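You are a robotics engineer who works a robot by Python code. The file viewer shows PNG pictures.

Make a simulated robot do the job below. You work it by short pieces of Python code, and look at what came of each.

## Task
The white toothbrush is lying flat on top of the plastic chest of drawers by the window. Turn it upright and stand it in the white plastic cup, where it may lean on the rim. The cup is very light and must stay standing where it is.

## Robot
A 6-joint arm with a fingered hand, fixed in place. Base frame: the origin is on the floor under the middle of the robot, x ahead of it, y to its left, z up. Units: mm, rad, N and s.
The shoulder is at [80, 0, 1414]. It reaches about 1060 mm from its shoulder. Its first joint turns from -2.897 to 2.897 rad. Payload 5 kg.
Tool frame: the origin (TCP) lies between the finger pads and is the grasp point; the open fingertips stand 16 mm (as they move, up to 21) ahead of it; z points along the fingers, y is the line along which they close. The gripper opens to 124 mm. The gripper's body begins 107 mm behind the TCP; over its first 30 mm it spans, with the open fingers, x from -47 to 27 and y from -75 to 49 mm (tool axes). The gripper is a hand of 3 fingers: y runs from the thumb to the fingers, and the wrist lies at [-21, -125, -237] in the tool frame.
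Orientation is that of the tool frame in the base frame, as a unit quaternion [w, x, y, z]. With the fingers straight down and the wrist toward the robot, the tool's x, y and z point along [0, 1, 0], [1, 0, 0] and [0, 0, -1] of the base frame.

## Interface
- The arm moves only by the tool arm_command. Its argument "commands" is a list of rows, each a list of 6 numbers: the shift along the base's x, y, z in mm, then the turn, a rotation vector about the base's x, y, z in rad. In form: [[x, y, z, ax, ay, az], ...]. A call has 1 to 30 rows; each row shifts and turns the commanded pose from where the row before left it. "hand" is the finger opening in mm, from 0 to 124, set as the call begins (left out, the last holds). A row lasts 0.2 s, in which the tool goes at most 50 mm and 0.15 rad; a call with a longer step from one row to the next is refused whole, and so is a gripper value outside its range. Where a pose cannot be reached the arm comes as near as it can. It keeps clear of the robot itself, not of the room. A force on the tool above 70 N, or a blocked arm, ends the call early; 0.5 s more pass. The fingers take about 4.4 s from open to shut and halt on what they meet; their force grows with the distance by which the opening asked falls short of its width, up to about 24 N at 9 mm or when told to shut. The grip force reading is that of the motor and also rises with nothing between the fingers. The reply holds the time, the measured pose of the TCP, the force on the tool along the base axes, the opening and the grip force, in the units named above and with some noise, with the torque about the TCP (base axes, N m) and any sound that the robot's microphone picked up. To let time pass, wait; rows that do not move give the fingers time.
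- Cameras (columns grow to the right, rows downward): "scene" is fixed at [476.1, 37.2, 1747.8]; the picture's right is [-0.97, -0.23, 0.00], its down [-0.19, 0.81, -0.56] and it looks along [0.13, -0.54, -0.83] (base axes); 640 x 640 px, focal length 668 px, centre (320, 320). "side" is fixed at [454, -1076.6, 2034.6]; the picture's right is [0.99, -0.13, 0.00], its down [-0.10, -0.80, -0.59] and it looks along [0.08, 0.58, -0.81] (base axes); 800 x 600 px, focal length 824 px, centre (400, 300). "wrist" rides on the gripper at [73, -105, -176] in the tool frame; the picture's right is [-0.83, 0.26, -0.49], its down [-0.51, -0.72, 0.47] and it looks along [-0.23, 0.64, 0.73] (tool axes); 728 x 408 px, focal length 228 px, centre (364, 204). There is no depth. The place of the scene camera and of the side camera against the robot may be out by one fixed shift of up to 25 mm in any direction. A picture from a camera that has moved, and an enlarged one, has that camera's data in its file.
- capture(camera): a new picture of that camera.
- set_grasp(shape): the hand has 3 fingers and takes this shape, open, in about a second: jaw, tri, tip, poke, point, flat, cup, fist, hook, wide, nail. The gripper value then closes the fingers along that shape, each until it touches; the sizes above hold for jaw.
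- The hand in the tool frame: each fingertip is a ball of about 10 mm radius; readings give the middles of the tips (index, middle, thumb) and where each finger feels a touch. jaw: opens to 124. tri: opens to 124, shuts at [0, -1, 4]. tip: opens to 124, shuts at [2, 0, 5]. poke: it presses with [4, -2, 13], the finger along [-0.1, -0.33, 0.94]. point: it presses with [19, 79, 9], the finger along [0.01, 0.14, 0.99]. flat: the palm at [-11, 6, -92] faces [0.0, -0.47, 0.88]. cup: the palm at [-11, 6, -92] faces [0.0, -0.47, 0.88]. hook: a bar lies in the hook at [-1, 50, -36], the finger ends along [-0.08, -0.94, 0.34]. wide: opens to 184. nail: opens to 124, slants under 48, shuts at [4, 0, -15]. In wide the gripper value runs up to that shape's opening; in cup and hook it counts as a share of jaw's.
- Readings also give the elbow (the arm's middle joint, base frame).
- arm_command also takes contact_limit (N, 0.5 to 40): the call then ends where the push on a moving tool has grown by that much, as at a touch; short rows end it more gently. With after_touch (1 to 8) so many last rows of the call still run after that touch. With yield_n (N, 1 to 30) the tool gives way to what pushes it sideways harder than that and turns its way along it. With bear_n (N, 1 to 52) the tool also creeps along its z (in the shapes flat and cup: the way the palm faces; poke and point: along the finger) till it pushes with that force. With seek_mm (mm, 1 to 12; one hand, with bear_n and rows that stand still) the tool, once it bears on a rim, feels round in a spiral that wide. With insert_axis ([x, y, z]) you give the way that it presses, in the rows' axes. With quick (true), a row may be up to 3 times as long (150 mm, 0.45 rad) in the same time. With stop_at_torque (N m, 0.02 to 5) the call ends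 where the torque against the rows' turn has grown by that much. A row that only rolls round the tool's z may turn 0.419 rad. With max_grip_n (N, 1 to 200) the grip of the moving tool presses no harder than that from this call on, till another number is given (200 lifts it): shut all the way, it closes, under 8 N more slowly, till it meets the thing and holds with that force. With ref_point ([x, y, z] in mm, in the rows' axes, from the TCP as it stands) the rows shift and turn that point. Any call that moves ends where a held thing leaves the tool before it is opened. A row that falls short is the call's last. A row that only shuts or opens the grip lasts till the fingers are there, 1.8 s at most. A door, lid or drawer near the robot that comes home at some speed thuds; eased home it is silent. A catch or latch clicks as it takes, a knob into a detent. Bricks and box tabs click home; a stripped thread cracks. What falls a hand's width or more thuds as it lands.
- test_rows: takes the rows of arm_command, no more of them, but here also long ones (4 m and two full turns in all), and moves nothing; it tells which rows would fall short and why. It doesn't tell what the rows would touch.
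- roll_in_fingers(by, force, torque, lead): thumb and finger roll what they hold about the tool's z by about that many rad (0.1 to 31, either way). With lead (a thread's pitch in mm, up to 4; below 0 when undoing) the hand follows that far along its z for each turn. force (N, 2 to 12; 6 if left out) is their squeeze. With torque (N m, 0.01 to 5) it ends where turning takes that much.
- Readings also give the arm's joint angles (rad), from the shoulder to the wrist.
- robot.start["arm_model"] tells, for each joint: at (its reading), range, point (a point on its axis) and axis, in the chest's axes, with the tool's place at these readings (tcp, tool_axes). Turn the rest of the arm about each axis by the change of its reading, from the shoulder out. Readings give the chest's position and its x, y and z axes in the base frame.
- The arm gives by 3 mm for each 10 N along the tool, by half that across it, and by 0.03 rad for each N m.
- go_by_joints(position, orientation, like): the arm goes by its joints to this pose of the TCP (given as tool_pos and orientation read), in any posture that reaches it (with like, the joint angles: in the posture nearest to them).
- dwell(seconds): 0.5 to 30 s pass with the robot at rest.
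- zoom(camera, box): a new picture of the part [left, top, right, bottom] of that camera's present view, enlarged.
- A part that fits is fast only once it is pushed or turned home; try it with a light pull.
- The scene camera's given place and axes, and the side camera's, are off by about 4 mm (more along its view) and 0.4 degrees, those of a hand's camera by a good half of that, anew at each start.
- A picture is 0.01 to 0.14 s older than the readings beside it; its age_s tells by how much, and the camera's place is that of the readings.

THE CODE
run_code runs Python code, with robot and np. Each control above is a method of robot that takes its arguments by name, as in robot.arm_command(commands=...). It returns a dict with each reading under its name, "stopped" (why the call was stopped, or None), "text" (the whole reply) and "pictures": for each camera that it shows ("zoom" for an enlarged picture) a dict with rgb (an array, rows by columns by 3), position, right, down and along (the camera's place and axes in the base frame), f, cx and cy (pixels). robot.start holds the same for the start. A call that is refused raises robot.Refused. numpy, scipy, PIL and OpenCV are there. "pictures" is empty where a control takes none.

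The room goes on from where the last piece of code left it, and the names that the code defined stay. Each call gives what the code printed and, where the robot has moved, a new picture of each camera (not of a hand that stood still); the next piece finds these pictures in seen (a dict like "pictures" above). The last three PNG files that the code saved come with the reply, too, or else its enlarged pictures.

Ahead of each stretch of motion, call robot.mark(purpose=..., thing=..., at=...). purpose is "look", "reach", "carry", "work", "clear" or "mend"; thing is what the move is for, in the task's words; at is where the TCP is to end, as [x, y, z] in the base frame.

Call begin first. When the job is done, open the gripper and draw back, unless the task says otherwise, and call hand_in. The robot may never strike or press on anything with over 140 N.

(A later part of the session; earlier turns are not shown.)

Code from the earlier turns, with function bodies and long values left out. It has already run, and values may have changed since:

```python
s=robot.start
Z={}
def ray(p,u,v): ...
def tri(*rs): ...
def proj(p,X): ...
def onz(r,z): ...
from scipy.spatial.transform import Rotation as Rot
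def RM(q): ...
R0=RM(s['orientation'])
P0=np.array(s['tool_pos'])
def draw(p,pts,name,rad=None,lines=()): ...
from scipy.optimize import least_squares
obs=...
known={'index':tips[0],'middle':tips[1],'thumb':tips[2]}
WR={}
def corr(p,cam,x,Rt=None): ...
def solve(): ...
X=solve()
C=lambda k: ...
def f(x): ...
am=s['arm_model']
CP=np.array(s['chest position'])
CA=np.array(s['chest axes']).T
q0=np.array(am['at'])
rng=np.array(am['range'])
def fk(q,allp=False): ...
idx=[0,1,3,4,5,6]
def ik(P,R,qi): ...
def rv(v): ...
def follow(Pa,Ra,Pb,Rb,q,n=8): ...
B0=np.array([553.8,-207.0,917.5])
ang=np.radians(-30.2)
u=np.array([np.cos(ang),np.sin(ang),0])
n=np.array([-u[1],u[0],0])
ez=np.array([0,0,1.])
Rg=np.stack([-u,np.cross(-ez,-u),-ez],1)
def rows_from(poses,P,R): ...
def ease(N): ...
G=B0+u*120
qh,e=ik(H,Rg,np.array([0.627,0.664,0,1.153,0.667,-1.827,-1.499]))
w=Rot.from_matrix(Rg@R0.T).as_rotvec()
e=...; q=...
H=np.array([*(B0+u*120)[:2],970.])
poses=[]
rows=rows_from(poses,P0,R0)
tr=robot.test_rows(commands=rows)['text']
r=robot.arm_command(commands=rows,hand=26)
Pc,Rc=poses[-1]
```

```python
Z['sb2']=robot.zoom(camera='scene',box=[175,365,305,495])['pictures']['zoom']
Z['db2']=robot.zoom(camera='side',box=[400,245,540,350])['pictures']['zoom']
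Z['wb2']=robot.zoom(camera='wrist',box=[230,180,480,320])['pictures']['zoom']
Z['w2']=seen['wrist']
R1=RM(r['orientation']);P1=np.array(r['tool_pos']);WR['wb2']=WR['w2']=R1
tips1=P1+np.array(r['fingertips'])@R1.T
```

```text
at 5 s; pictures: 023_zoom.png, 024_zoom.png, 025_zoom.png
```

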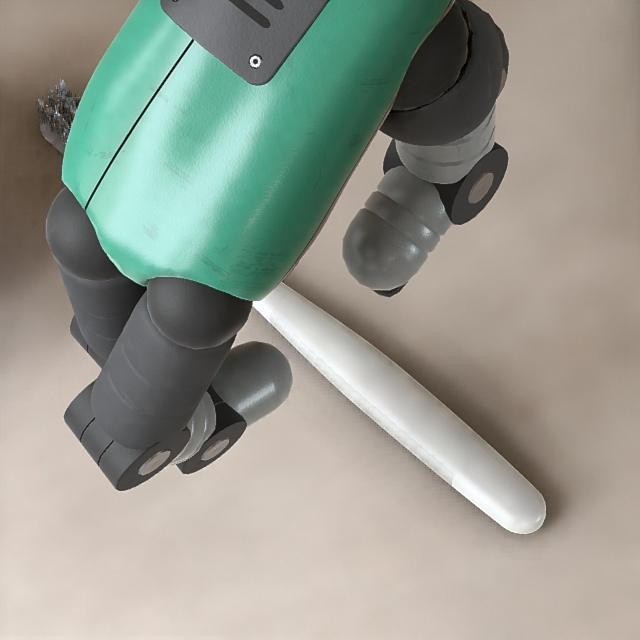

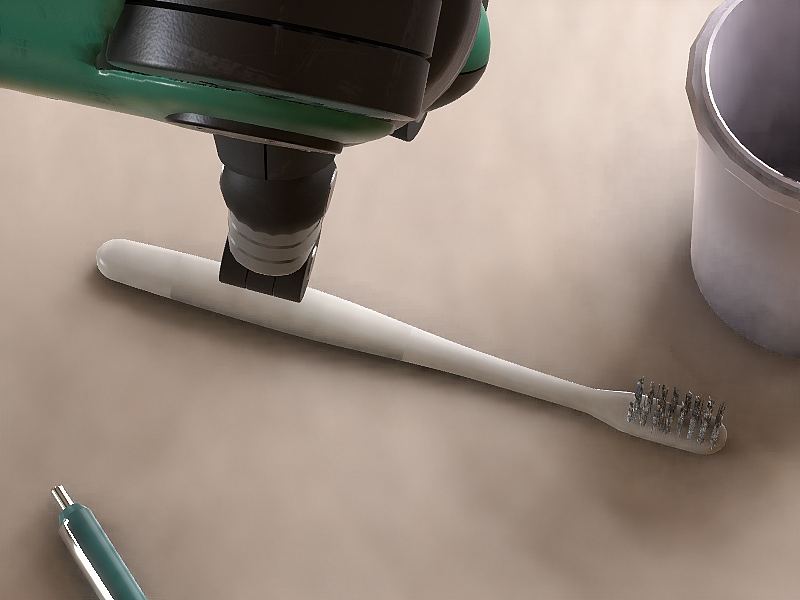

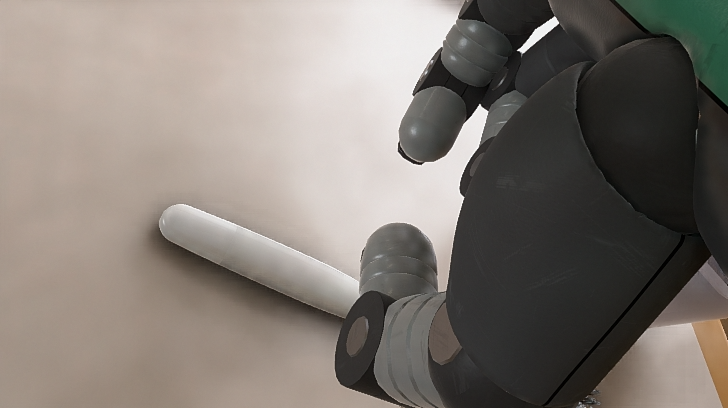

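```python
Z['wp2']=robot.zoom(camera='wrist',box=[190,335,320,408])['pictures']['zoom'];WR['wp2']=R1
print(proj(C('sb2'),tips1),proj(C('wb2'),tips1))
print(proj(C('wp2'),X[30:33]))
draw(C('sb2'),tips1[[0,2]],'a.png',11);draw(C('wb2'),tips1[[0,2]],'b.png',11);draw(C('wp2'),[X[30:33]],'c.png')
print(tri(ray(C('sb2'),540,525),ray(C('db2'),97,254),ray(C('wb2'),161,217)))
```

```text
[[262.749 377.897]
 [272.237 187.406]
 [394.355 243.954]] [[428.694 125.335]
 [550.654 171.71 ]
 [399.901 258.465]]
[386.299  99.892]
(array([ 596.199, -247.834,  916.748]), [0.8, 1.2, 1.7])
at 5 s; pictures: a.png, b.png, c.png
```

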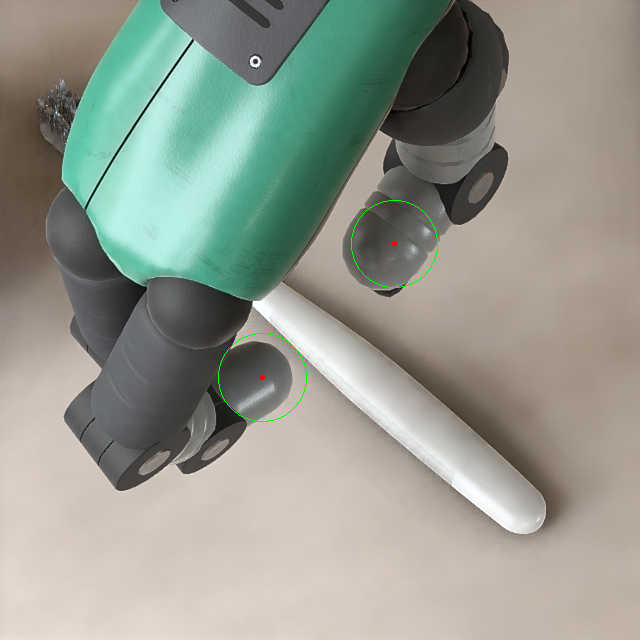

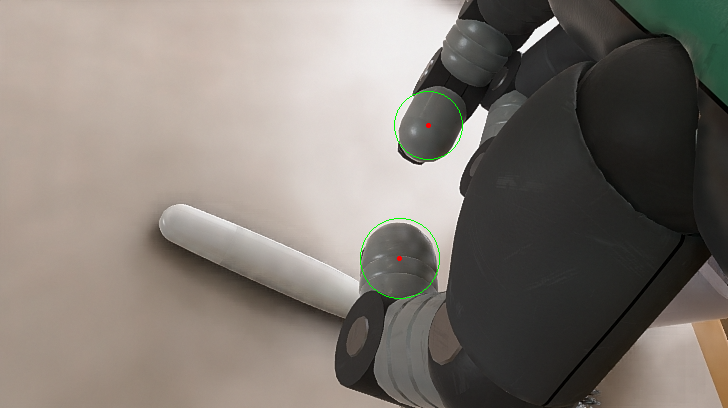

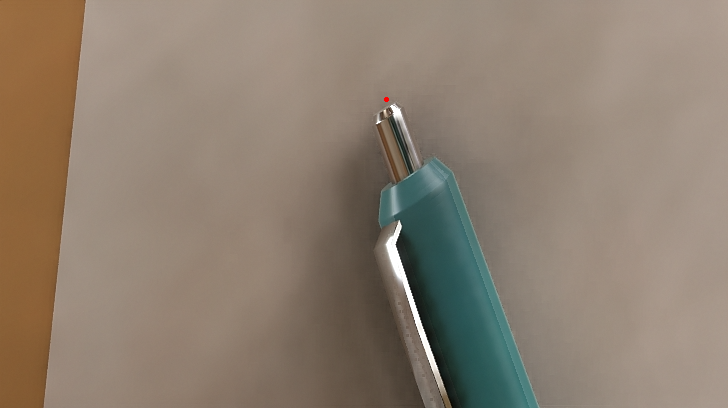

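```python
obs['pene'].append(('wp2',388,111))
obs['butt2']=[('sb2',540,525),('db2',97,254),('wb2',161,217)]
obs['i2']=[('sb2',255,380),('wb2',427,131)];obs['t2']=[('sb2',385,248),('wb2',399,258)]
known['i2']=tips1[0];known['t2']=tips1[2]
X=solve()
B1=tri(ray(C('sb2'),540,525),ray(C('db2'),97,254),ray(C('wb2'),161,217))[0]
pts={'sb2':[((540,493),(510,531)),((480,437),(451,485)),((410,374),(378,423)),((340,321),(311,364)),((284,284),(264,315))],
'db2':[((125,239),(114,280)),((190,256),(176,301)),((330,294),(316,342)),((410,326),(401,360)),((490,355),(482,382)),((570,382),(562,405)),((625,392),(612,427)),((720,425),(710,454))],
'wb2':[((190,205),(174,243)),((260,234),(241,276)),((340,269),(322,311))]}
hs=lambda s_:np.interp(s_,[0,55,80,100,120,145,160,191],[0,0.3,0.2,-0.5,-1.3,-1.8,-2.3,-2.3])
for zc in (916.5,918):
  a1=np.radians(-27);u1=np.array([np.cos(a1),np.sin(a1),0]);n1=np.array([-u1[1],u1[0],0])
  print(zc,B1)
  for k in pts:
    o_=[]
    for a,b in pts[k]:
        m=ray(C(k),*((np.array(a)+b)/2));M=onz(m,zc);M=onz(m,zc+hs((M-B1)@u1));o_.append((round((M-B1)@u1),round(float((M-B1)@n1),1)))
    print(k,o_)
o=least_squares(f,[800,-280,1000,40]);print('rim',o.x);cup=o.x
```

```text
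[ 4.447 18.711 -1.559 -0.982 -0.32   0.577 -0.002  0.002 -0.     1.16
  1.069 -0.64  -0.005  0.    -0.002  2.9   -0.094 -2.368  0.001 -0.002
  0.002] 14.146119120106322
[ 0.3  1.2 -0.1 -0.3 -0.1  0.2 -0.4  0.3 -0.1  0.4  0.4 -0.2 -1.   0.
 -0.3  1.7 -0.1 -1.4  0.2 -0.8  0.7 -0.7 -0.1 -0.6 -0.1  0.1  0.5  0.2
  0.1  0.1 -0.2  0.6 -0.1  0.1  0.1  0.1 -0.1  0.3  0.  -0.8  0.2  0.2
  0.3 -0.4 -0.8 -0.4  0.2 -0.6 -0.5 -0.2 -0.1 -0.4  0.1  0.   0.2  0.3
 -0.1  0.4 -1.1  0.1  1.3 -0.7  0.4  1.1 -0.2 -0.8 -0.3  1.4 -0.7  0.7
 -0.1  0.3  0.7  0.5 -1.2  0.6  0.6  0.3 -0.9  1.2 -0.   0.2  0.5  0.1]
c1 [ 534.949 -446.727  914.568] [0.525 0.557 1.129]
c2 [ 855.947 -447.228  914.54 ] [1.033 0.801 1.174]
pent [ 620.588 -463.122  919.321] [0.627 0.607 1.122]
pene [ 572.138 -329.443  919.212] [0.526 0.506 1.177]
paper [ 811.943 -138.668  924.207] [1.02  0.834 1.558]
butt [ 553.298 -209.003  917.658] [0.787 0.791 1.663]
butt2 [ 595.755 -248.842  917.191] [0.586 0.527 1.27 ]
916.5 [ 595.736 -248.849  917.192]
sb2 [(6, -0.0), (28, -0.4), (54, -1.1), (80, -1.0), (100, -1.3)]
db2 [(6, 1.1), (26, 0.7), (69, 0.7), (94, 0.6), (119, 0.3), (143, -0.1), (158, -0.1), (187, -0.9)]
wb2 [(8, 0.4), (34, -0.0), (67, -0.1)]
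918 [ 595.736 -248.849  917.192]
sb2 [(5, 0.4), (27, 0.0), (54, -0.7), (79, -0.6), (99, -0.9)]
db2 [(7, 0.0), (27, -0.4), (69, -0.3), (94, -0.5), (119, -0.7), (143, -1.1), (159, -1.2), (187, -2.0)]
wb2 [(7, -0.2), (34, -0.6), (67, -0.6)]
rim [ 805.176 -275.627  997.968   42.084]
at 5 s; pictures: none, as the robot has not moved
```

```python
def tray(k,uv,P,R):
    o,d=ray(C(k),*uv);return R.T@(o-P),R.T@d
print('mid MCP',tri(tray('sh',(335,63),P0,R0),tray('dh',(492,232),P0,R0),tray('sb2',(97,230),P1,R1)))
print('idx MCP',tri(tray('sh',(348,145),P0,R0),tray('dh',(468,122),P0,R0),tray('sb2',(199,295),P1,R1)))
print('mid PIP open',tri(tray('sh',(133,210),P0,R0),tray('dh',(678,300),P0,R0)))
print('mid PIP',tri(tray('sb2',(125,335),P1,R1),tray('wb2',(520,85),P1,R1)))
print('idx PIP',tri(tray('sb2',(128,438),P1,R1),tray('wb2',(490,15),P1,R1)))
Z['sh2']=robot.zoom(camera='scene',box=[90,270,320,500])['pictures']['zoom']
Z['wh2']=robot.zoom(camera='wrist',box=[330,135,520,242])['pictures']['zoom'];WR['wh2']=R1
a1=np.radians(-27.4);u=np.array([np.cos(a1),np.sin(a1),0]);n=np.array([-u[1],u[0],0])
d=cup[:3]-B1;print('cup in brush frame',d@u,d@n)
for uv in [(62,175),(75,105),(95,65),(130,10)]:
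    o_,d_=tray('sb2',uv,P1,R1);print(uv,[onz((o_,d_),z).round() for z in(-90,-110,-130,-150)])
```

```text
mid MCP (array([ -14.442,   40.644, -100.528]), [0.7, 0.5, 1.1])
idx MCP (array([ 15.031,  35.577, -98.724]), [0.4, 0.7, 0.7])
mid PIP open (array([-15.126,  78.144, -51.451]), [0.0, 0.0])
mid PIP (array([-15.855,  41.811, -35.423]), [2.8, 2.8])
idx PIP (array([  4.256,  59.032, -38.259]), [1.1, 1.1])
cup in brush frame 198.26687882467203 72.61042677029037
(62, 175) [array([-35.,  35., -90.]), array([ -25.,   40., -110.]), array([ -15.,   44., -130.]), array([  -5.,   49., -150.])]
(75, 105) [array([-47.,  21., -90.]), array([ -37.,   26., -110.]), array([ -26.,   31., -130.]), array([ -15.,   36., -150.])]
(95, 65) [array([-52.,  11., -90.]), array([ -41.,   16., -110.]), array([ -31.,   21., -130.]), array([ -20.,   27., -150.])]
(130, 10) [array([-57.,  -5., -90.]), array([ -47.,    1., -110.]), array([ -36.,    7., -130.]), array([ -25.,   12., -150.])]
at 5 s; pictures: 027_zoom.png, 028_zoom.png
```

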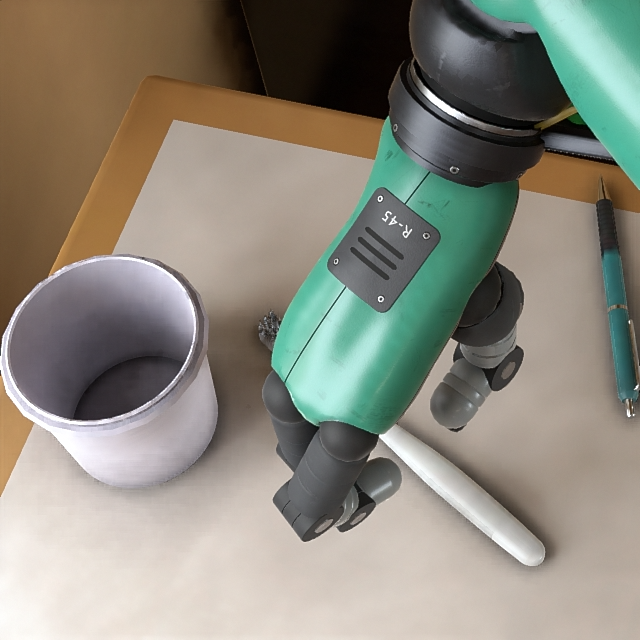

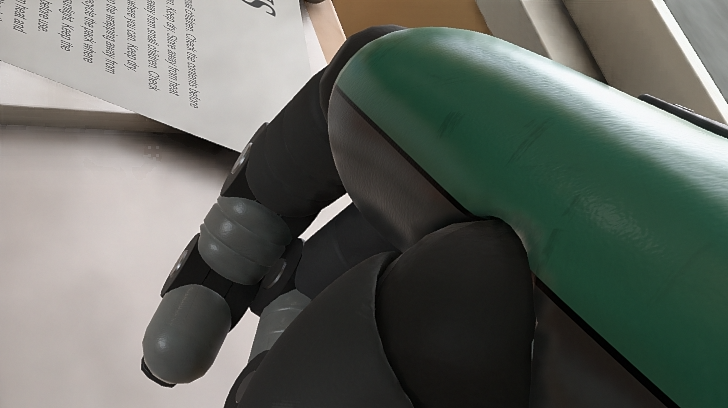

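```python
Rg=np.stack([-u,np.cross(-ez,-u),-ez],1)
SG=115
G=B1+u*SG
T=G-Rg@np.array([4.5,-0.8,0]);T[2]=917
poses=[];w=Rot.from_matrix(Rg@Rc.T).as_rotvec()
for a,b in [(0.1,0.04),(0.35,0.16),(0.65,0.32),(0.88,0.5),(0.98,0.67),(1,0.82),(1,0.93),(1,1)]:
    p=Pc+(T-Pc)*[a,a,b];poses.append((p,rv(w*a)@Rc))
rows=rows_from(poses,Pc,Rc)
robot.mark(purpose='reach',thing='white toothbrush',at=[float(T[0]),float(T[1]),911.])
r=robot.arm_command(commands=rows,hand=20);print(r['text'],T)
Pc,Rc=poses[-1]
def shots(tag,r,sb,db,wb):
    R=RM(r['orientation'])
    Z['s'+tag]=robot.zoom(camera='scene',box=sb)['pictures']['zoom']
    Z['d'+tag]=robot.zoom(camera='side',box=db)['pictures']['zoom']
    Z['w'+tag]=robot.zoom(camera='wrist',box=wb)['pictures']['zoom'];WR['w'+tag]=R
shots('3',r,[130,325,300,495],[400,225,580,360],[230,180,480,320])
```

```text
time_s: 7.7
tool_pos: [703.4, -301.8, 917.3]
orientation: [0.002, 0.236, 0.972, -0.002]
ft_force: [-0.5, -0.4, -0.6]
moment: [0.01, 0.0, 0.05]
width: 19.0
gripper_force: 0.0
shape: nail
fingertips: [[5.6, 20.6, -14.0], [-12.9, -3.4, -56.5], [2.9, -21.4, -17.0]]
joint angles: [0.625, 0.913, 0.0, 0.651, 0.639, -1.653, -1.696]
elbow: [362.5, -210.2, 1189.2]
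joints allow a turn about the tool's z of: [3.491, -0.175]
chest position: [0.0, 0.2, 1418.3]
chest axes: [[1.0, -0.0004, -0.0001], [0.0004, 1.0, 0.0], [0.0001, 0.0, 1.0]] [ 702.198 -303.132  917.   ]
at 8 s; pictures: scene, wrist, side, 030_zoom.png, 031_zoom.png, 032_zoom.png
```

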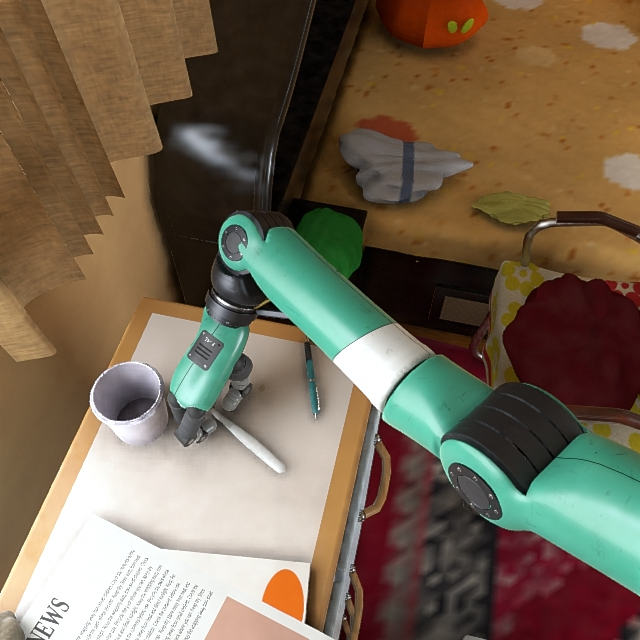

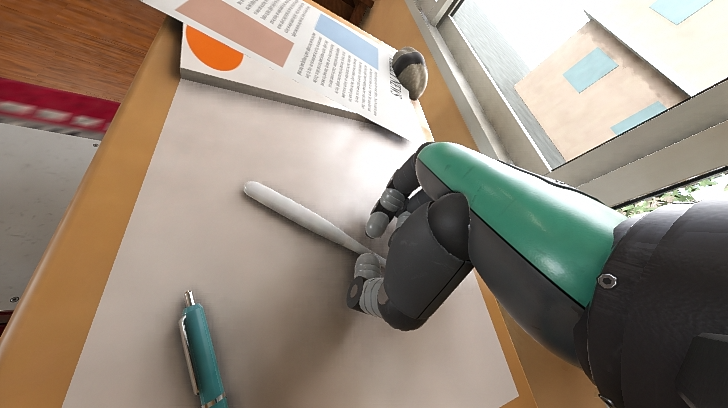

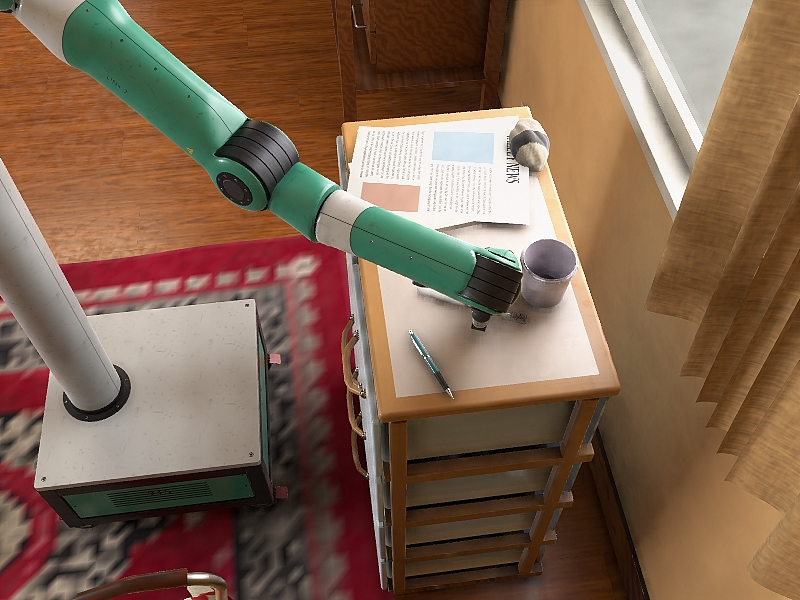

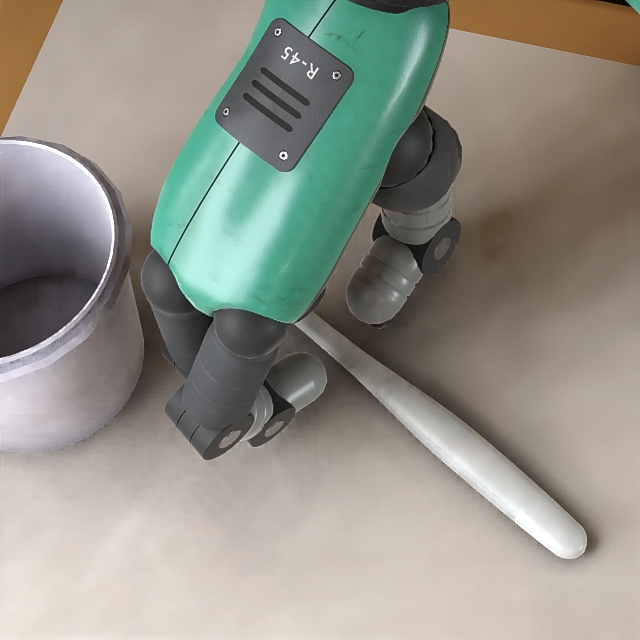

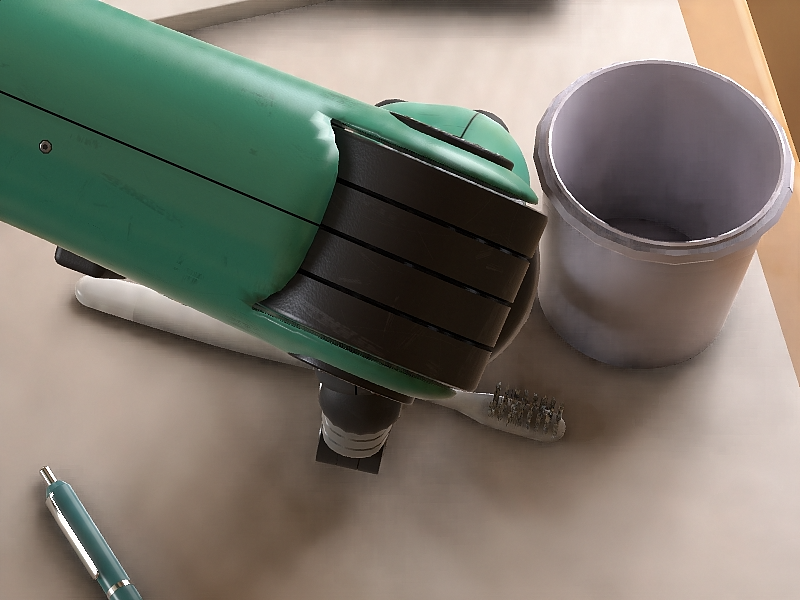

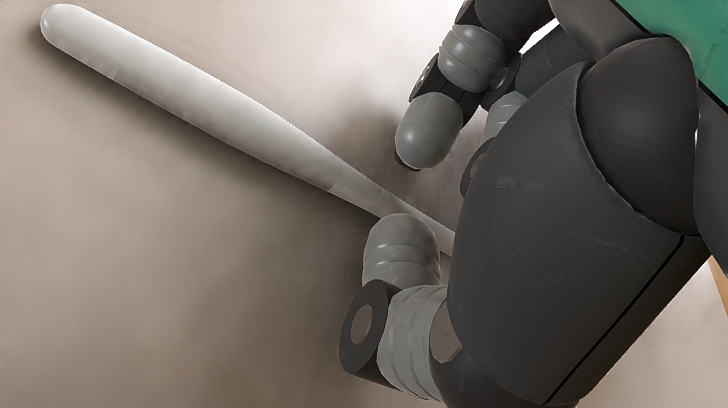

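```python
R3=RM(r['orientation']);P3=np.array(r['tool_pos']);t3=P3+np.array(r['fingertips'])@R3.T
B2,e=tri(ray(C('s3'),582,551),ray(C('d3'),76,289),ray(C('w3'),42,17));print(B2,e,B1)
pts={'s3':[((582,528),(558,556)),((530,479),(506,515)),((470,427),(446,464)),((420,392),(399,421)),((370,358),(356,378)),((318,316),(304,334))],
'd3':[((100,278),(90,308)),((455,392),(449,408)),((485,394),(476,421)),((560,418),(553,441))],
'w3':[((80,6),(58,48)),((170,52),(146,99)),((270,110),(247,153)),((345,162),(329,192)),((400,199),(388,220))]}
for k in pts:
    o_=[]
    for a,b in pts[k]:
        m=ray(C(k),*((np.array(a)+b)/2));M=onz(m,918);M=onz(m,918+hs((M-B2)@u));o_.append((round((M-B2)@u),round(float((M-B2)@n),1)))
    print(k,o_)
print('tips',[( round((t-B2)@u,1),round((t-B2)@n,1),t[2].round(1)) for t in t3])
for nm,a,b in[('i',(302,376),(423,139)),('t',(375,297),(402,247))]:
    t,e=tri(ray(C('s3'),*a),ray(C('w3'),*b));print(nm,(t-B2)@u,(t-B2)@n,t[2],e)
z_=robot.zoom(camera='scene',box=[130,325,300,495]);print(z_['text'])
print(np.abs(z_['pictures']['zoom']['rgb'].astype(float)-Z['s3']['rgb']).mean())
```

```text
[ 595.708 -248.83   917.624] [0.5, 0.9, 1.0] [ 595.736 -248.849  917.192]
s3 [(6, 0.6), (31, 0.2), (60, -0.1), (83, 0.3), (107, 0.3), (134, 0.2)]
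d3 [(8, -0.7), (148, -0.8), (158, -0.2), (187, -0.1)]
w3 [(6, 1.9), (34, 2.1), (67, 2.1), (96, 1.9), (118, 2.2)]
tips [(np.float64(114.3), np.float64(23.2), np.float64(931.2)), (np.float64(132.6), np.float64(-0.7), np.float64(973.9)), (np.float64(117.0), np.float64(-18.8), np.float64(934.3))]
i 113.97535184794135 20.607142721325875 932.950505253373 [0.5, 0.5]
t 115.9046234737657 -17.711378087617913 934.835341628987 [0.2, 0.2]
3.76 times; it has an f, cx and cy of its own
0.8215812174479167
at 8 s; pictures: 034_zoom.png
```

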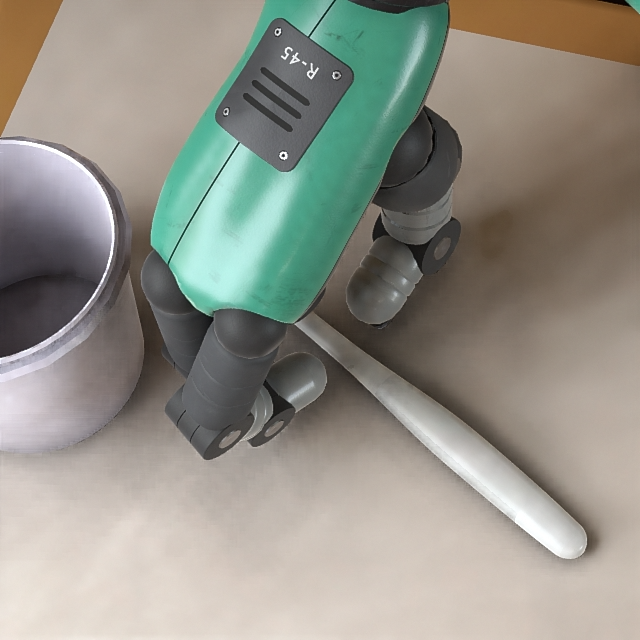

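```python
sh=-1.0*n
rows=[[float(sh[0]),float(sh[1]),-3,0,0,0],[0,0,-2,0,0,0]]+[[0,0,-1.2,0,0,0]]*6
r=robot.arm_command(commands=rows,contact_limit=2.5);print(r['text'])
```

```text
time_s: 9.2
tool_pos: [701.9, -304.0, 910.7]
orientation: [0.002, 0.236, 0.972, -0.002]
ft_force: [-0.2, -1.0, -0.6]
moment: [0.02, 0.02, 0.01]
width: 20.3
gripper_force: 0.0
shape: nail
fingertips: [[4.5, 19.9, -15.0], [-12.9, -3.4, -56.5], [2.9, -21.4, -17.0]]
joint angles: [0.627, 0.913, 0.0, 0.635, 0.637, -1.641, -1.707]
elbow: [367.0, -209.0, 1190.6]
joints allow a turn about the tool's z of: [3.491, 0.0]
chest position: [0.0, 0.2, 1418.3]
chest axes: [[1.0, -0.0004, 0.0], [0.0004, 1.0, 0.0001], [0.0, -0.0001, 1.0]]
stopped in row 5: the force on the tool changed by as much as was asked; the commanded pose now lies on the row's line, as far along as the tool got
at 9 s; pictures: scene, wrist, side
```

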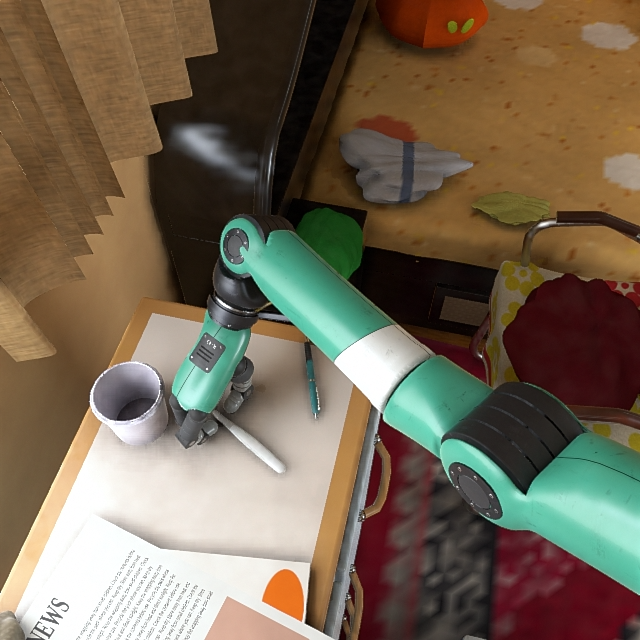

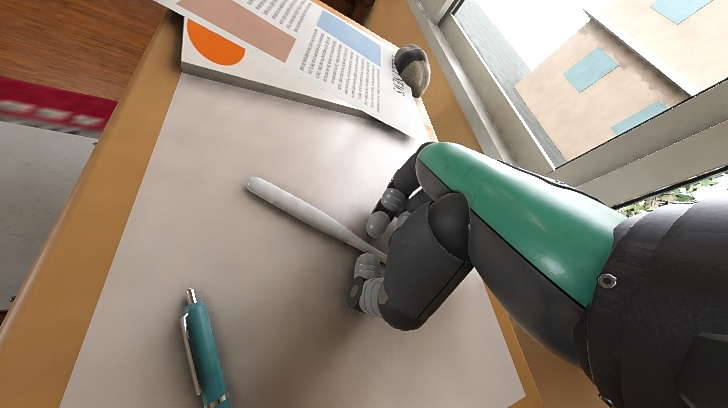

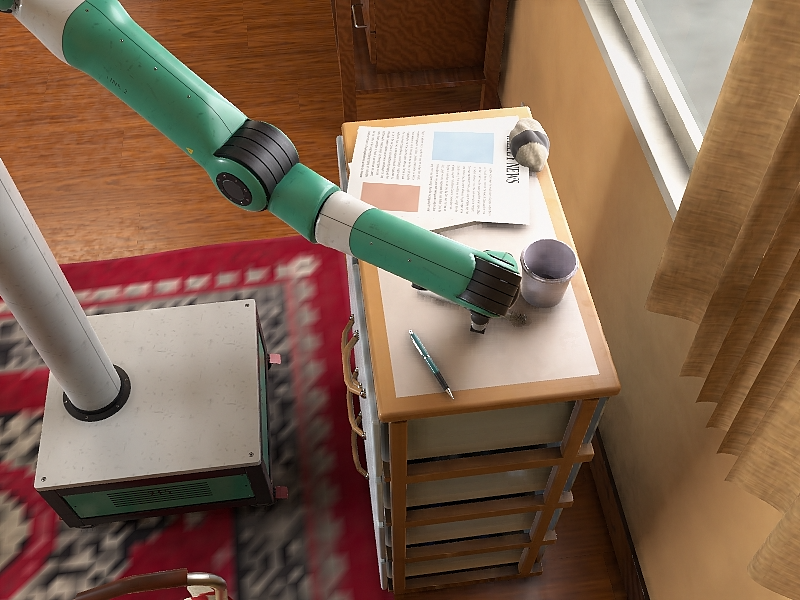

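```python
r=robot.arm_command(commands=[[0]*6]*3,bear_n=3);print(r['text'])
r=robot.arm_command(commands=[[0]*6]*6,hand=0,max_grip_n=6,bear_n=3);print(r['text'])
shots('4',r,[170,370,300,500],[400,245,540,350],[235,165,435,277])
```

```text
time_s: 10.0
tool_pos: [702.8, -302.8, 909.9]
orientation: [0.002, 0.236, 0.972, -0.001]
ft_force: [0.7, 1.3, 3.1]
mean force: [-0.18, 0.46, 1.96]
moment: [0.07, 0.0, -0.01]
width: 20.4
gripper_force: 0.0
shape: nail
fingertips: [[4.5, 19.9, -15.0], [-12.9, -3.4, -56.5], [2.9, -21.4, -17.0]]
touch: [[10.0, 13.5, -5.5], -, -]
joint angles: [0.627, 0.922, 0.0, 0.618, 0.639, -1.632, -1.712]
elbow: [366.2, -203.8, 1190.7]
joints allow a turn about the tool's z of: [3.491, 0.0]
chest position: [-0.2, 0.3, 1418.3]
chest axes: [[1.0, -0.0004, 0.0001], [0.0004, 1.0, 0.0], [-0.0001, 0.0, 1.0]]
time_s: 12.6
tool_pos: [702.4, -302.9, 909.5]
orientation: [0.002, 0.236, 0.972, -0.002]
ft_force: [-0.3, -0.2, 5.0]
mean force: [0.4, 0.04, 3.0]
moment: [0.05, 0.05, 0.0]
width: 3.5
gripper_force: 5.9
shape: nail
fingertips: [[6.2, 10.2, -15.0], [-13.9, -3.7, -70.1], [3.3, -14.7, -17.0]]
touch: [[6.8, 5.4, -8.0], -, [1.6, -6.2, -10.1]]
joint angles: [0.627, 0.92, 0.0, 0.62, 0.639, -1.632, -1.712]
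elbow: [366.2, -203.8, 1190.7]
joints allow a turn about the tool's z of: [3.491, 0.0]
chest position: [-0.2, 0.3, 1418.3]
chest axes: [[1.0, -0.0004, 0.0001], [0.0004, 1.0, 0.0], [-0.0001, 0.0, 1.0]]
at 13 s; pictures: scene, wrist, side, 039_zoom.png, 040_zoom.png, 041_zoom.png
```

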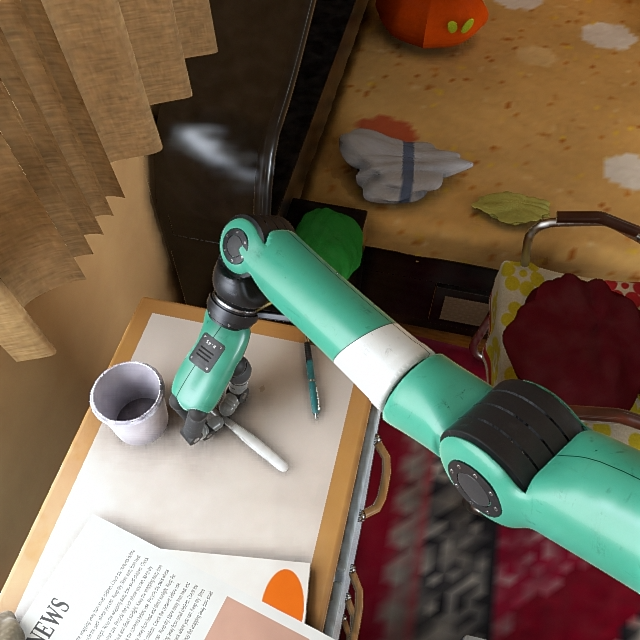

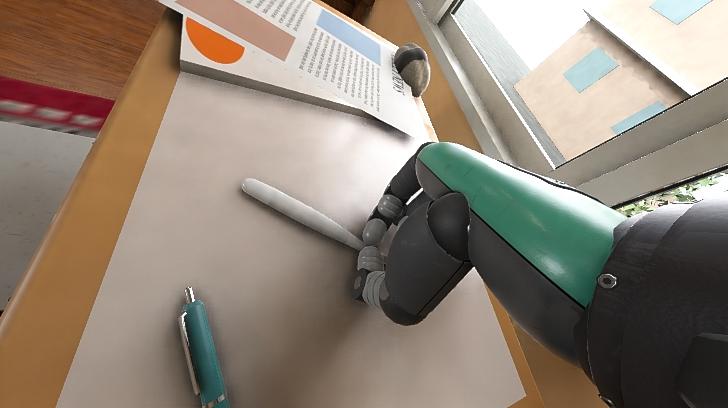

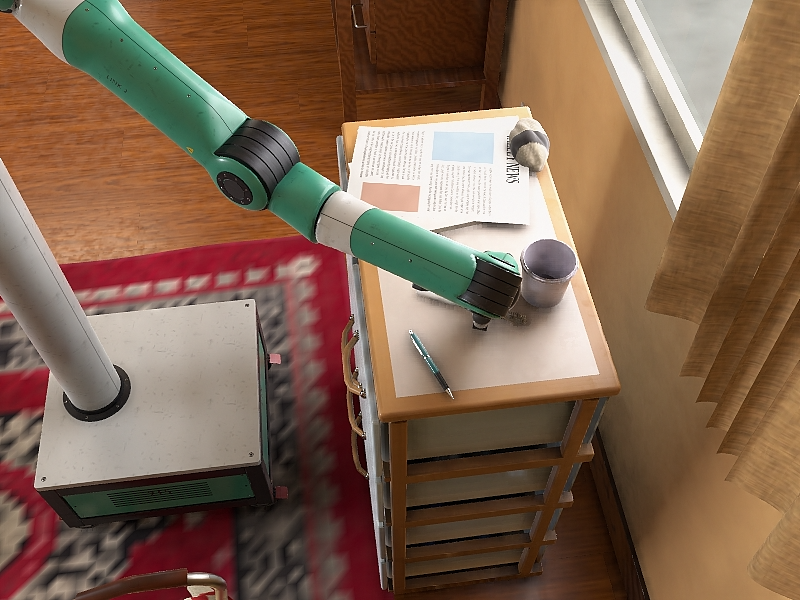

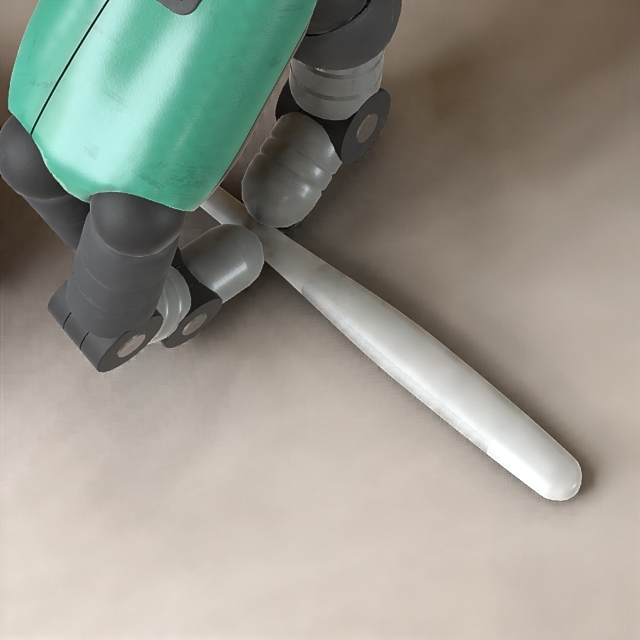

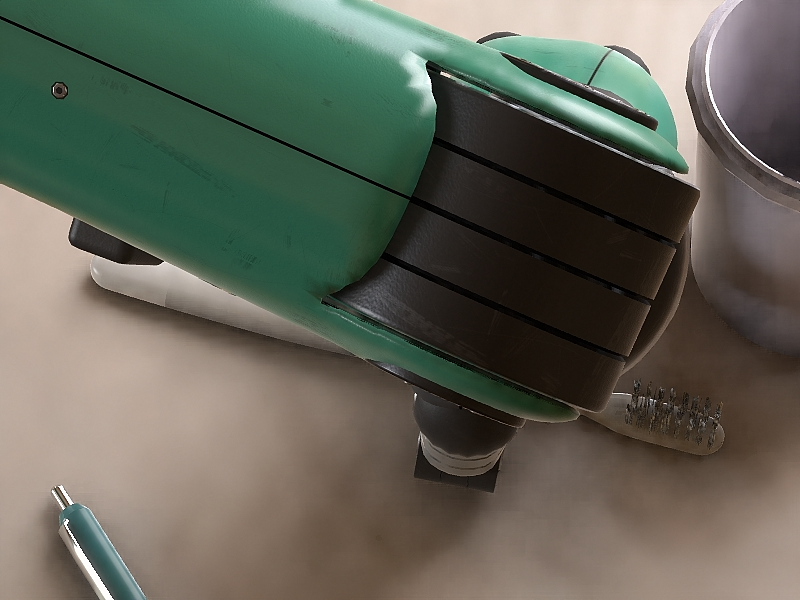

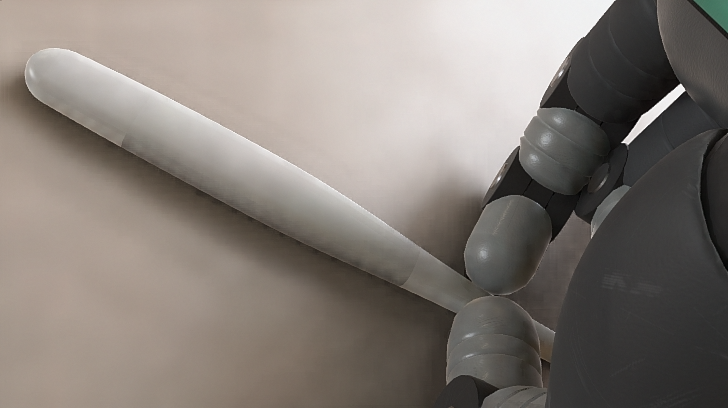

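```python
robot.mark(purpose='carry',thing='white toothbrush',at=[850.,-305.,1020.])
r=robot.arm_command(commands=[[0,0,4,0,0,0]]+[[0,0,8,0,0,0]]*3);print(r['text'])
shots('5',r,[170,370,300,500],[400,245,540,350],[235,165,435,277])
```

```text
time_s: 13.8
tool_pos: [701.7, -304.8, 936.8]
orientation: [0.002, 0.236, 0.972, -0.002]
ft_force: [0.3, 0.9, -0.5]
moment: [-0.02, 0.01, -0.02]
width: 3.1
gripper_force: 6.0
shape: nail
fingertips: [[6.2, 10.2, -15.0], [-12.9, -3.1, -70.3], [3.3, -14.7, -17.0]]
touch: [[4.8, 2.8, -9.8], -, [4.5, -5.9, -8.7]]
joint angles: [0.627, 0.906, 0.0, 0.721, 0.642, -1.702, -1.662]
elbow: [361.7, -205.5, 1188.5]
joints allow a turn about the tool's z of: [3.665, -0.175]
chest position: [0.0, 0.3, 1418.3]
chest axes: [[1.0, -0.0004, 0.0], [0.0004, 1.0, 0.0], [0.0, 0.0, 1.0]]
at 14 s; pictures: scene, wrist, side, 044_zoom.png, 045_zoom.png, 046_zoom.png
```

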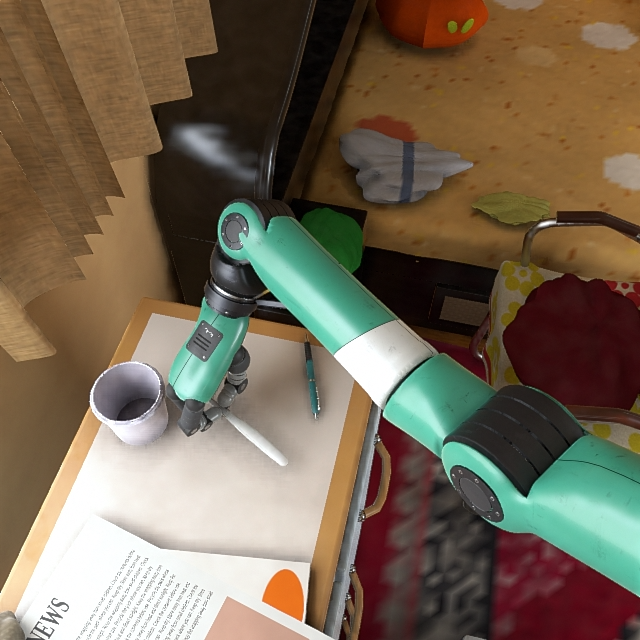

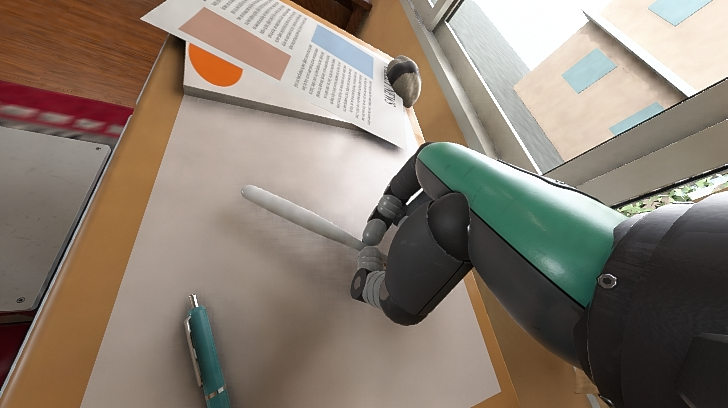

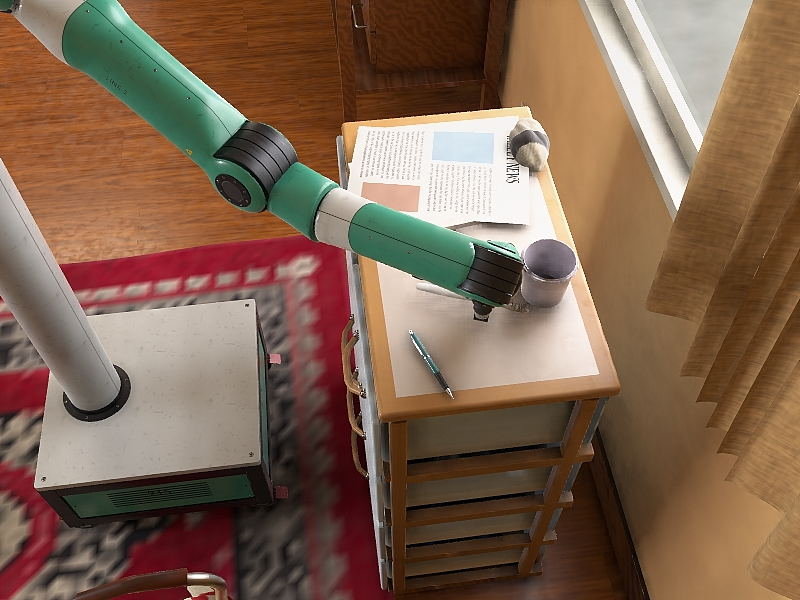

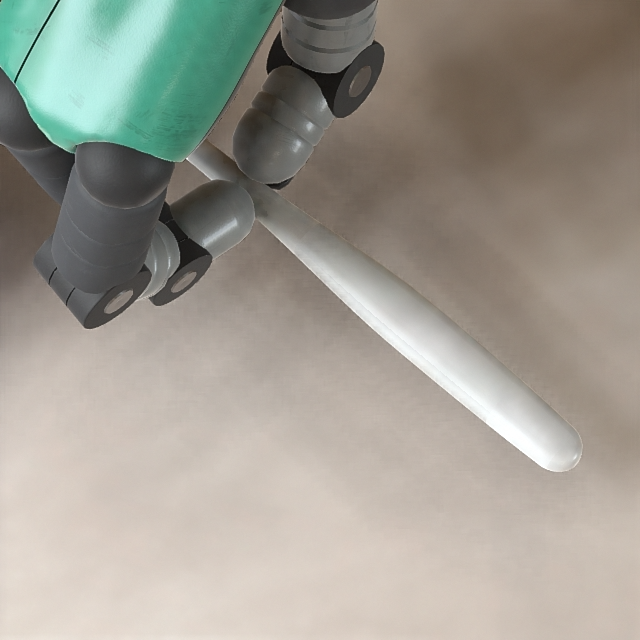

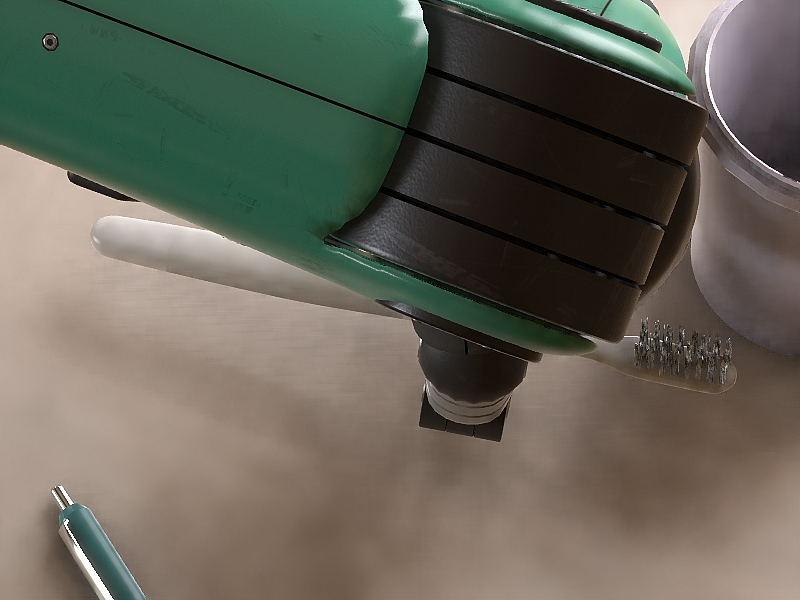

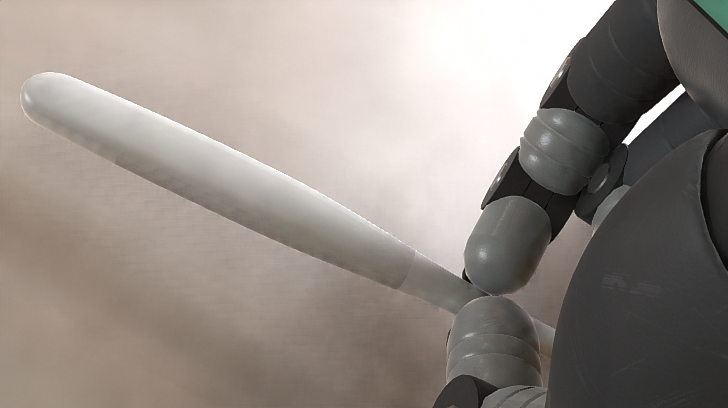

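```python
R5=RM(r['orientation']);P5=np.array(r['tool_pos'])
B5,e=tri(ray(C('s5'),577,463),ray(C('d5'),91,231),ray(C('w5'),23,88));bt=R5.T@(B5-P5);print(B5,e,bt)
Z['s0']=s['pictures']['scene'];Z['d0']=s['pictures']['side'];Z['w0']=s['pictures']['wrist']
for sc in[(17,360),(55,353)]:
    print('curtain',tri(ray(C('s0'),*sc),ray(C('d0'),646,308),ray(C('wc'),636,283)))
def plane(k,a,b):
    o,d1=ray(C(k),*a);_,d2=ray(C(k),*b);nn=np.cross(d1,d2);nn/=np.linalg.norm(nn);return nn,nn@o
p1=plane('d0',(578,0),(673,222));p2=plane('wc',(338,0),(634,215))
for y in(-200,-300,-400):
    print('sill lower edge',np.linalg.solve([p1[0],p2[0],[0,1,0]],[p1[1],p2[1],y]))
```

```text
[ 592.896 -252.642  935.141] [0.1, 0.3, 0.3] [120.614  -3.539   1.087]
curtain (array([ 992.354, -325.451,  909.747]), [22.9, 21.5, 4.5])
curtain (array([ 960.555, -341.458,  926.58 ]), [0.9, 0.6, 1.3])
sill lower edge [1085.318 -200.     889.164]
sill lower edge [1084.659 -300.     890.311]
sill lower edge [1083.999 -400.     891.458]
at 14 s; pictures: none, as the robot has not moved
```

```python
print([onz(ray(C('s0'),*p),927).round() for p in [(17,360),(55,353),(92,272),(125,195),(160,150)]])
pt=np.array([4.6,-1.5,-7.5]);dt=(pt-bt)/np.linalg.norm(pt-bt)
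def align(a,b):
    v=np.cross(a,b);return rv(v/np.linalg.norm(v)*np.arctan2(np.linalg.norm(v),a@b))
def dirn(th): return np.sin(np.radians(th))*u+np.cos(np.radians(th))*ez
Rh=align(R5@dt,dirn(15))@R5
Bh=np.array([cup[0],cup[1],1020.])
Ph=Bh-Rh@bt
w=Rot.from_matrix(Rh@R5.T).as_rotvec()
poses=[];q=np.array(r['joint angles'])
for t in ease(20):
    a=t**2.6;b=1-(1-t)**1.7
    p=P5+(Ph-P5)*[a,a,b];R=rv(w*t)@R5;poses.append((p,R))
    L=np.array([p+R@(bt+dt*s_) for s_ in range(0,192,5)]+[p+R@np.array(v) for v in[(-15,42,-40),(-15,41,-100),(4,59,-38),(6,10,-15),(5,35,-20)]])
    rr=np.linalg.norm(L[:,:2]-cup[:2],axis=1);dist=np.hypot(np.maximum(rr-47,0),np.maximum(L[:,2]-998,0))
    q,e=ik(p,R,q)
    print(p.round(),'butt',L[0].round(),'clr',dist[:-5].min().round(),dist[-5:].min().round(),q,round(e,3))
rows=rows_from(poses,P5,R5)
print(max(np.linalg.norm(r_[:3]) for r_ in rows),max(np.linalg.norm(r_[3:]) for r_ in rows))
print(robot.test_rows(commands=rows)['text'])
```

```text
[array([1008., -319.,  927.]), array([ 961., -342.,  927.]), array([ 970., -491.,  927.]), array([ 984., -658.,  927.]), array([ 966., -777.,  927.])]
[ 702. -305.  943.] butt [ 593. -253.  939.] clr 27.0 25.0 [ 0.631  0.881  0.     0.803  0.648 -1.73  -1.644] 0.0
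[ 702. -305.  953.] butt [ 593. -253.  944.] clr 27.0 26.0 [ 0.633  0.848  0.     0.892  0.657 -1.747 -1.632] 0.0
[ 702. -305.  965.] butt [ 594. -253.  951.] clr 27.0 29.0 [ 0.635  0.814  0.     0.991  0.667 -1.762 -1.621] 0.0
[ 702. -305.  979.] butt [ 595. -253.  958.] clr 28.0 37.0 [ 0.638  0.78   0.     1.091  0.679 -1.771 -1.614] 0.0
[ 703. -305.  995.] butt [ 598. -254.  966.] clr 37.0 50.0 [ 0.641  0.748  0.     1.188  0.691 -1.772 -1.611] 0.0
[ 705. -304. 1011.] butt [ 602. -255.  974.] clr 50.0 56.0 [ 0.644  0.718  0.     1.28   0.704 -1.765 -1.613] 0.0
[ 708. -304. 1027.] butt [ 607. -256.  982.] clr 63.0 65.0 [ 0.646  0.691  0.     1.364  0.716 -1.75  -1.621] 0.0
[ 712. -304. 1043.] butt [ 615. -257.  989.] clr 75.0 75.0 [ 0.647  0.667  0.     1.438  0.727 -1.725 -1.634] 0.0
[ 717. -303. 1059.] butt [ 624. -259.  996.] clr 83.0 85.0 [ 0.646  0.645  0.     1.502  0.737 -1.69  -1.653] 0.0
[ 725. -303. 1074.] butt [ 637. -260. 1003.] clr 87.0 94.0 [ 0.644  0.625  0.     1.555  0.745 -1.647 -1.678] 0.0
[ 733. -302. 1087.] butt [ 651. -262. 1008.] clr 86.0 102.0 [ 0.639  0.607  0.     1.595  0.753 -1.594 -1.708] 0.0
[ 744. -301. 1098.] butt [ 668. -264. 1012.] clr 80.0 110.0 [ 0.631  0.592  0.     1.622  0.76  -1.534 -1.744] 0.0
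[ 756. -300. 1108.] butt [ 686. -266. 1016.] clr 70.0 116.0 [ 0.621  0.579  0.     1.637  0.767 -1.468 -1.785] 0.0
[ 769. -299. 1117.] butt [ 706. -268. 1019.] clr 56.0 123.0 [ 0.61   0.568  0.     1.64   0.775 -1.398 -1.83 ] 0.0
[ 783. -297. 1123.] butt [ 726. -270. 1020.] clr 39.0 128.0 [ 0.597  0.561  0.     1.633  0.786 -1.327 -1.878] 0.0
[ 797. -296. 1128.] butt [ 746. -272. 1021.] clr 26.0 132.0 [ 0.583  0.557  0.     1.616  0.798 -1.257 -1.928] 0.0
[ 811. -295. 1131.] butt [ 765. -273. 1022.] clr 24.0 134.0 [ 0.57   0.556  0.     1.593  0.813 -1.191 -1.978] 0.0
[ 823. -294. 1133.] butt [ 782. -274. 1021.] clr 23.0 136.0 [ 0.558  0.557  0.     1.568  0.83  -1.133 -2.025] 0.0
[ 833. -293. 1134.] butt [ 796. -275. 1021.] clr 23.0 136.0 [ 0.548  0.56   0.     1.543  0.845 -1.087 -2.066] 0.0
[ 840. -292. 1134.] butt [ 805. -276. 1020.] clr 22.0 136.0 [ 0.541  0.562  0.     1.524  0.858 -1.054 -2.096] 0.0
16.696341830018117 0.08283686652661941
every row is in reach
fingertips at the last pose, as now bent (base frame): [[831.0, -274.0, 1133.0], [783.0, -265.0, 1169.0], [819.0, -295.0, 1136.0]]
at 14 s; pictures: scene, wrist, side
```

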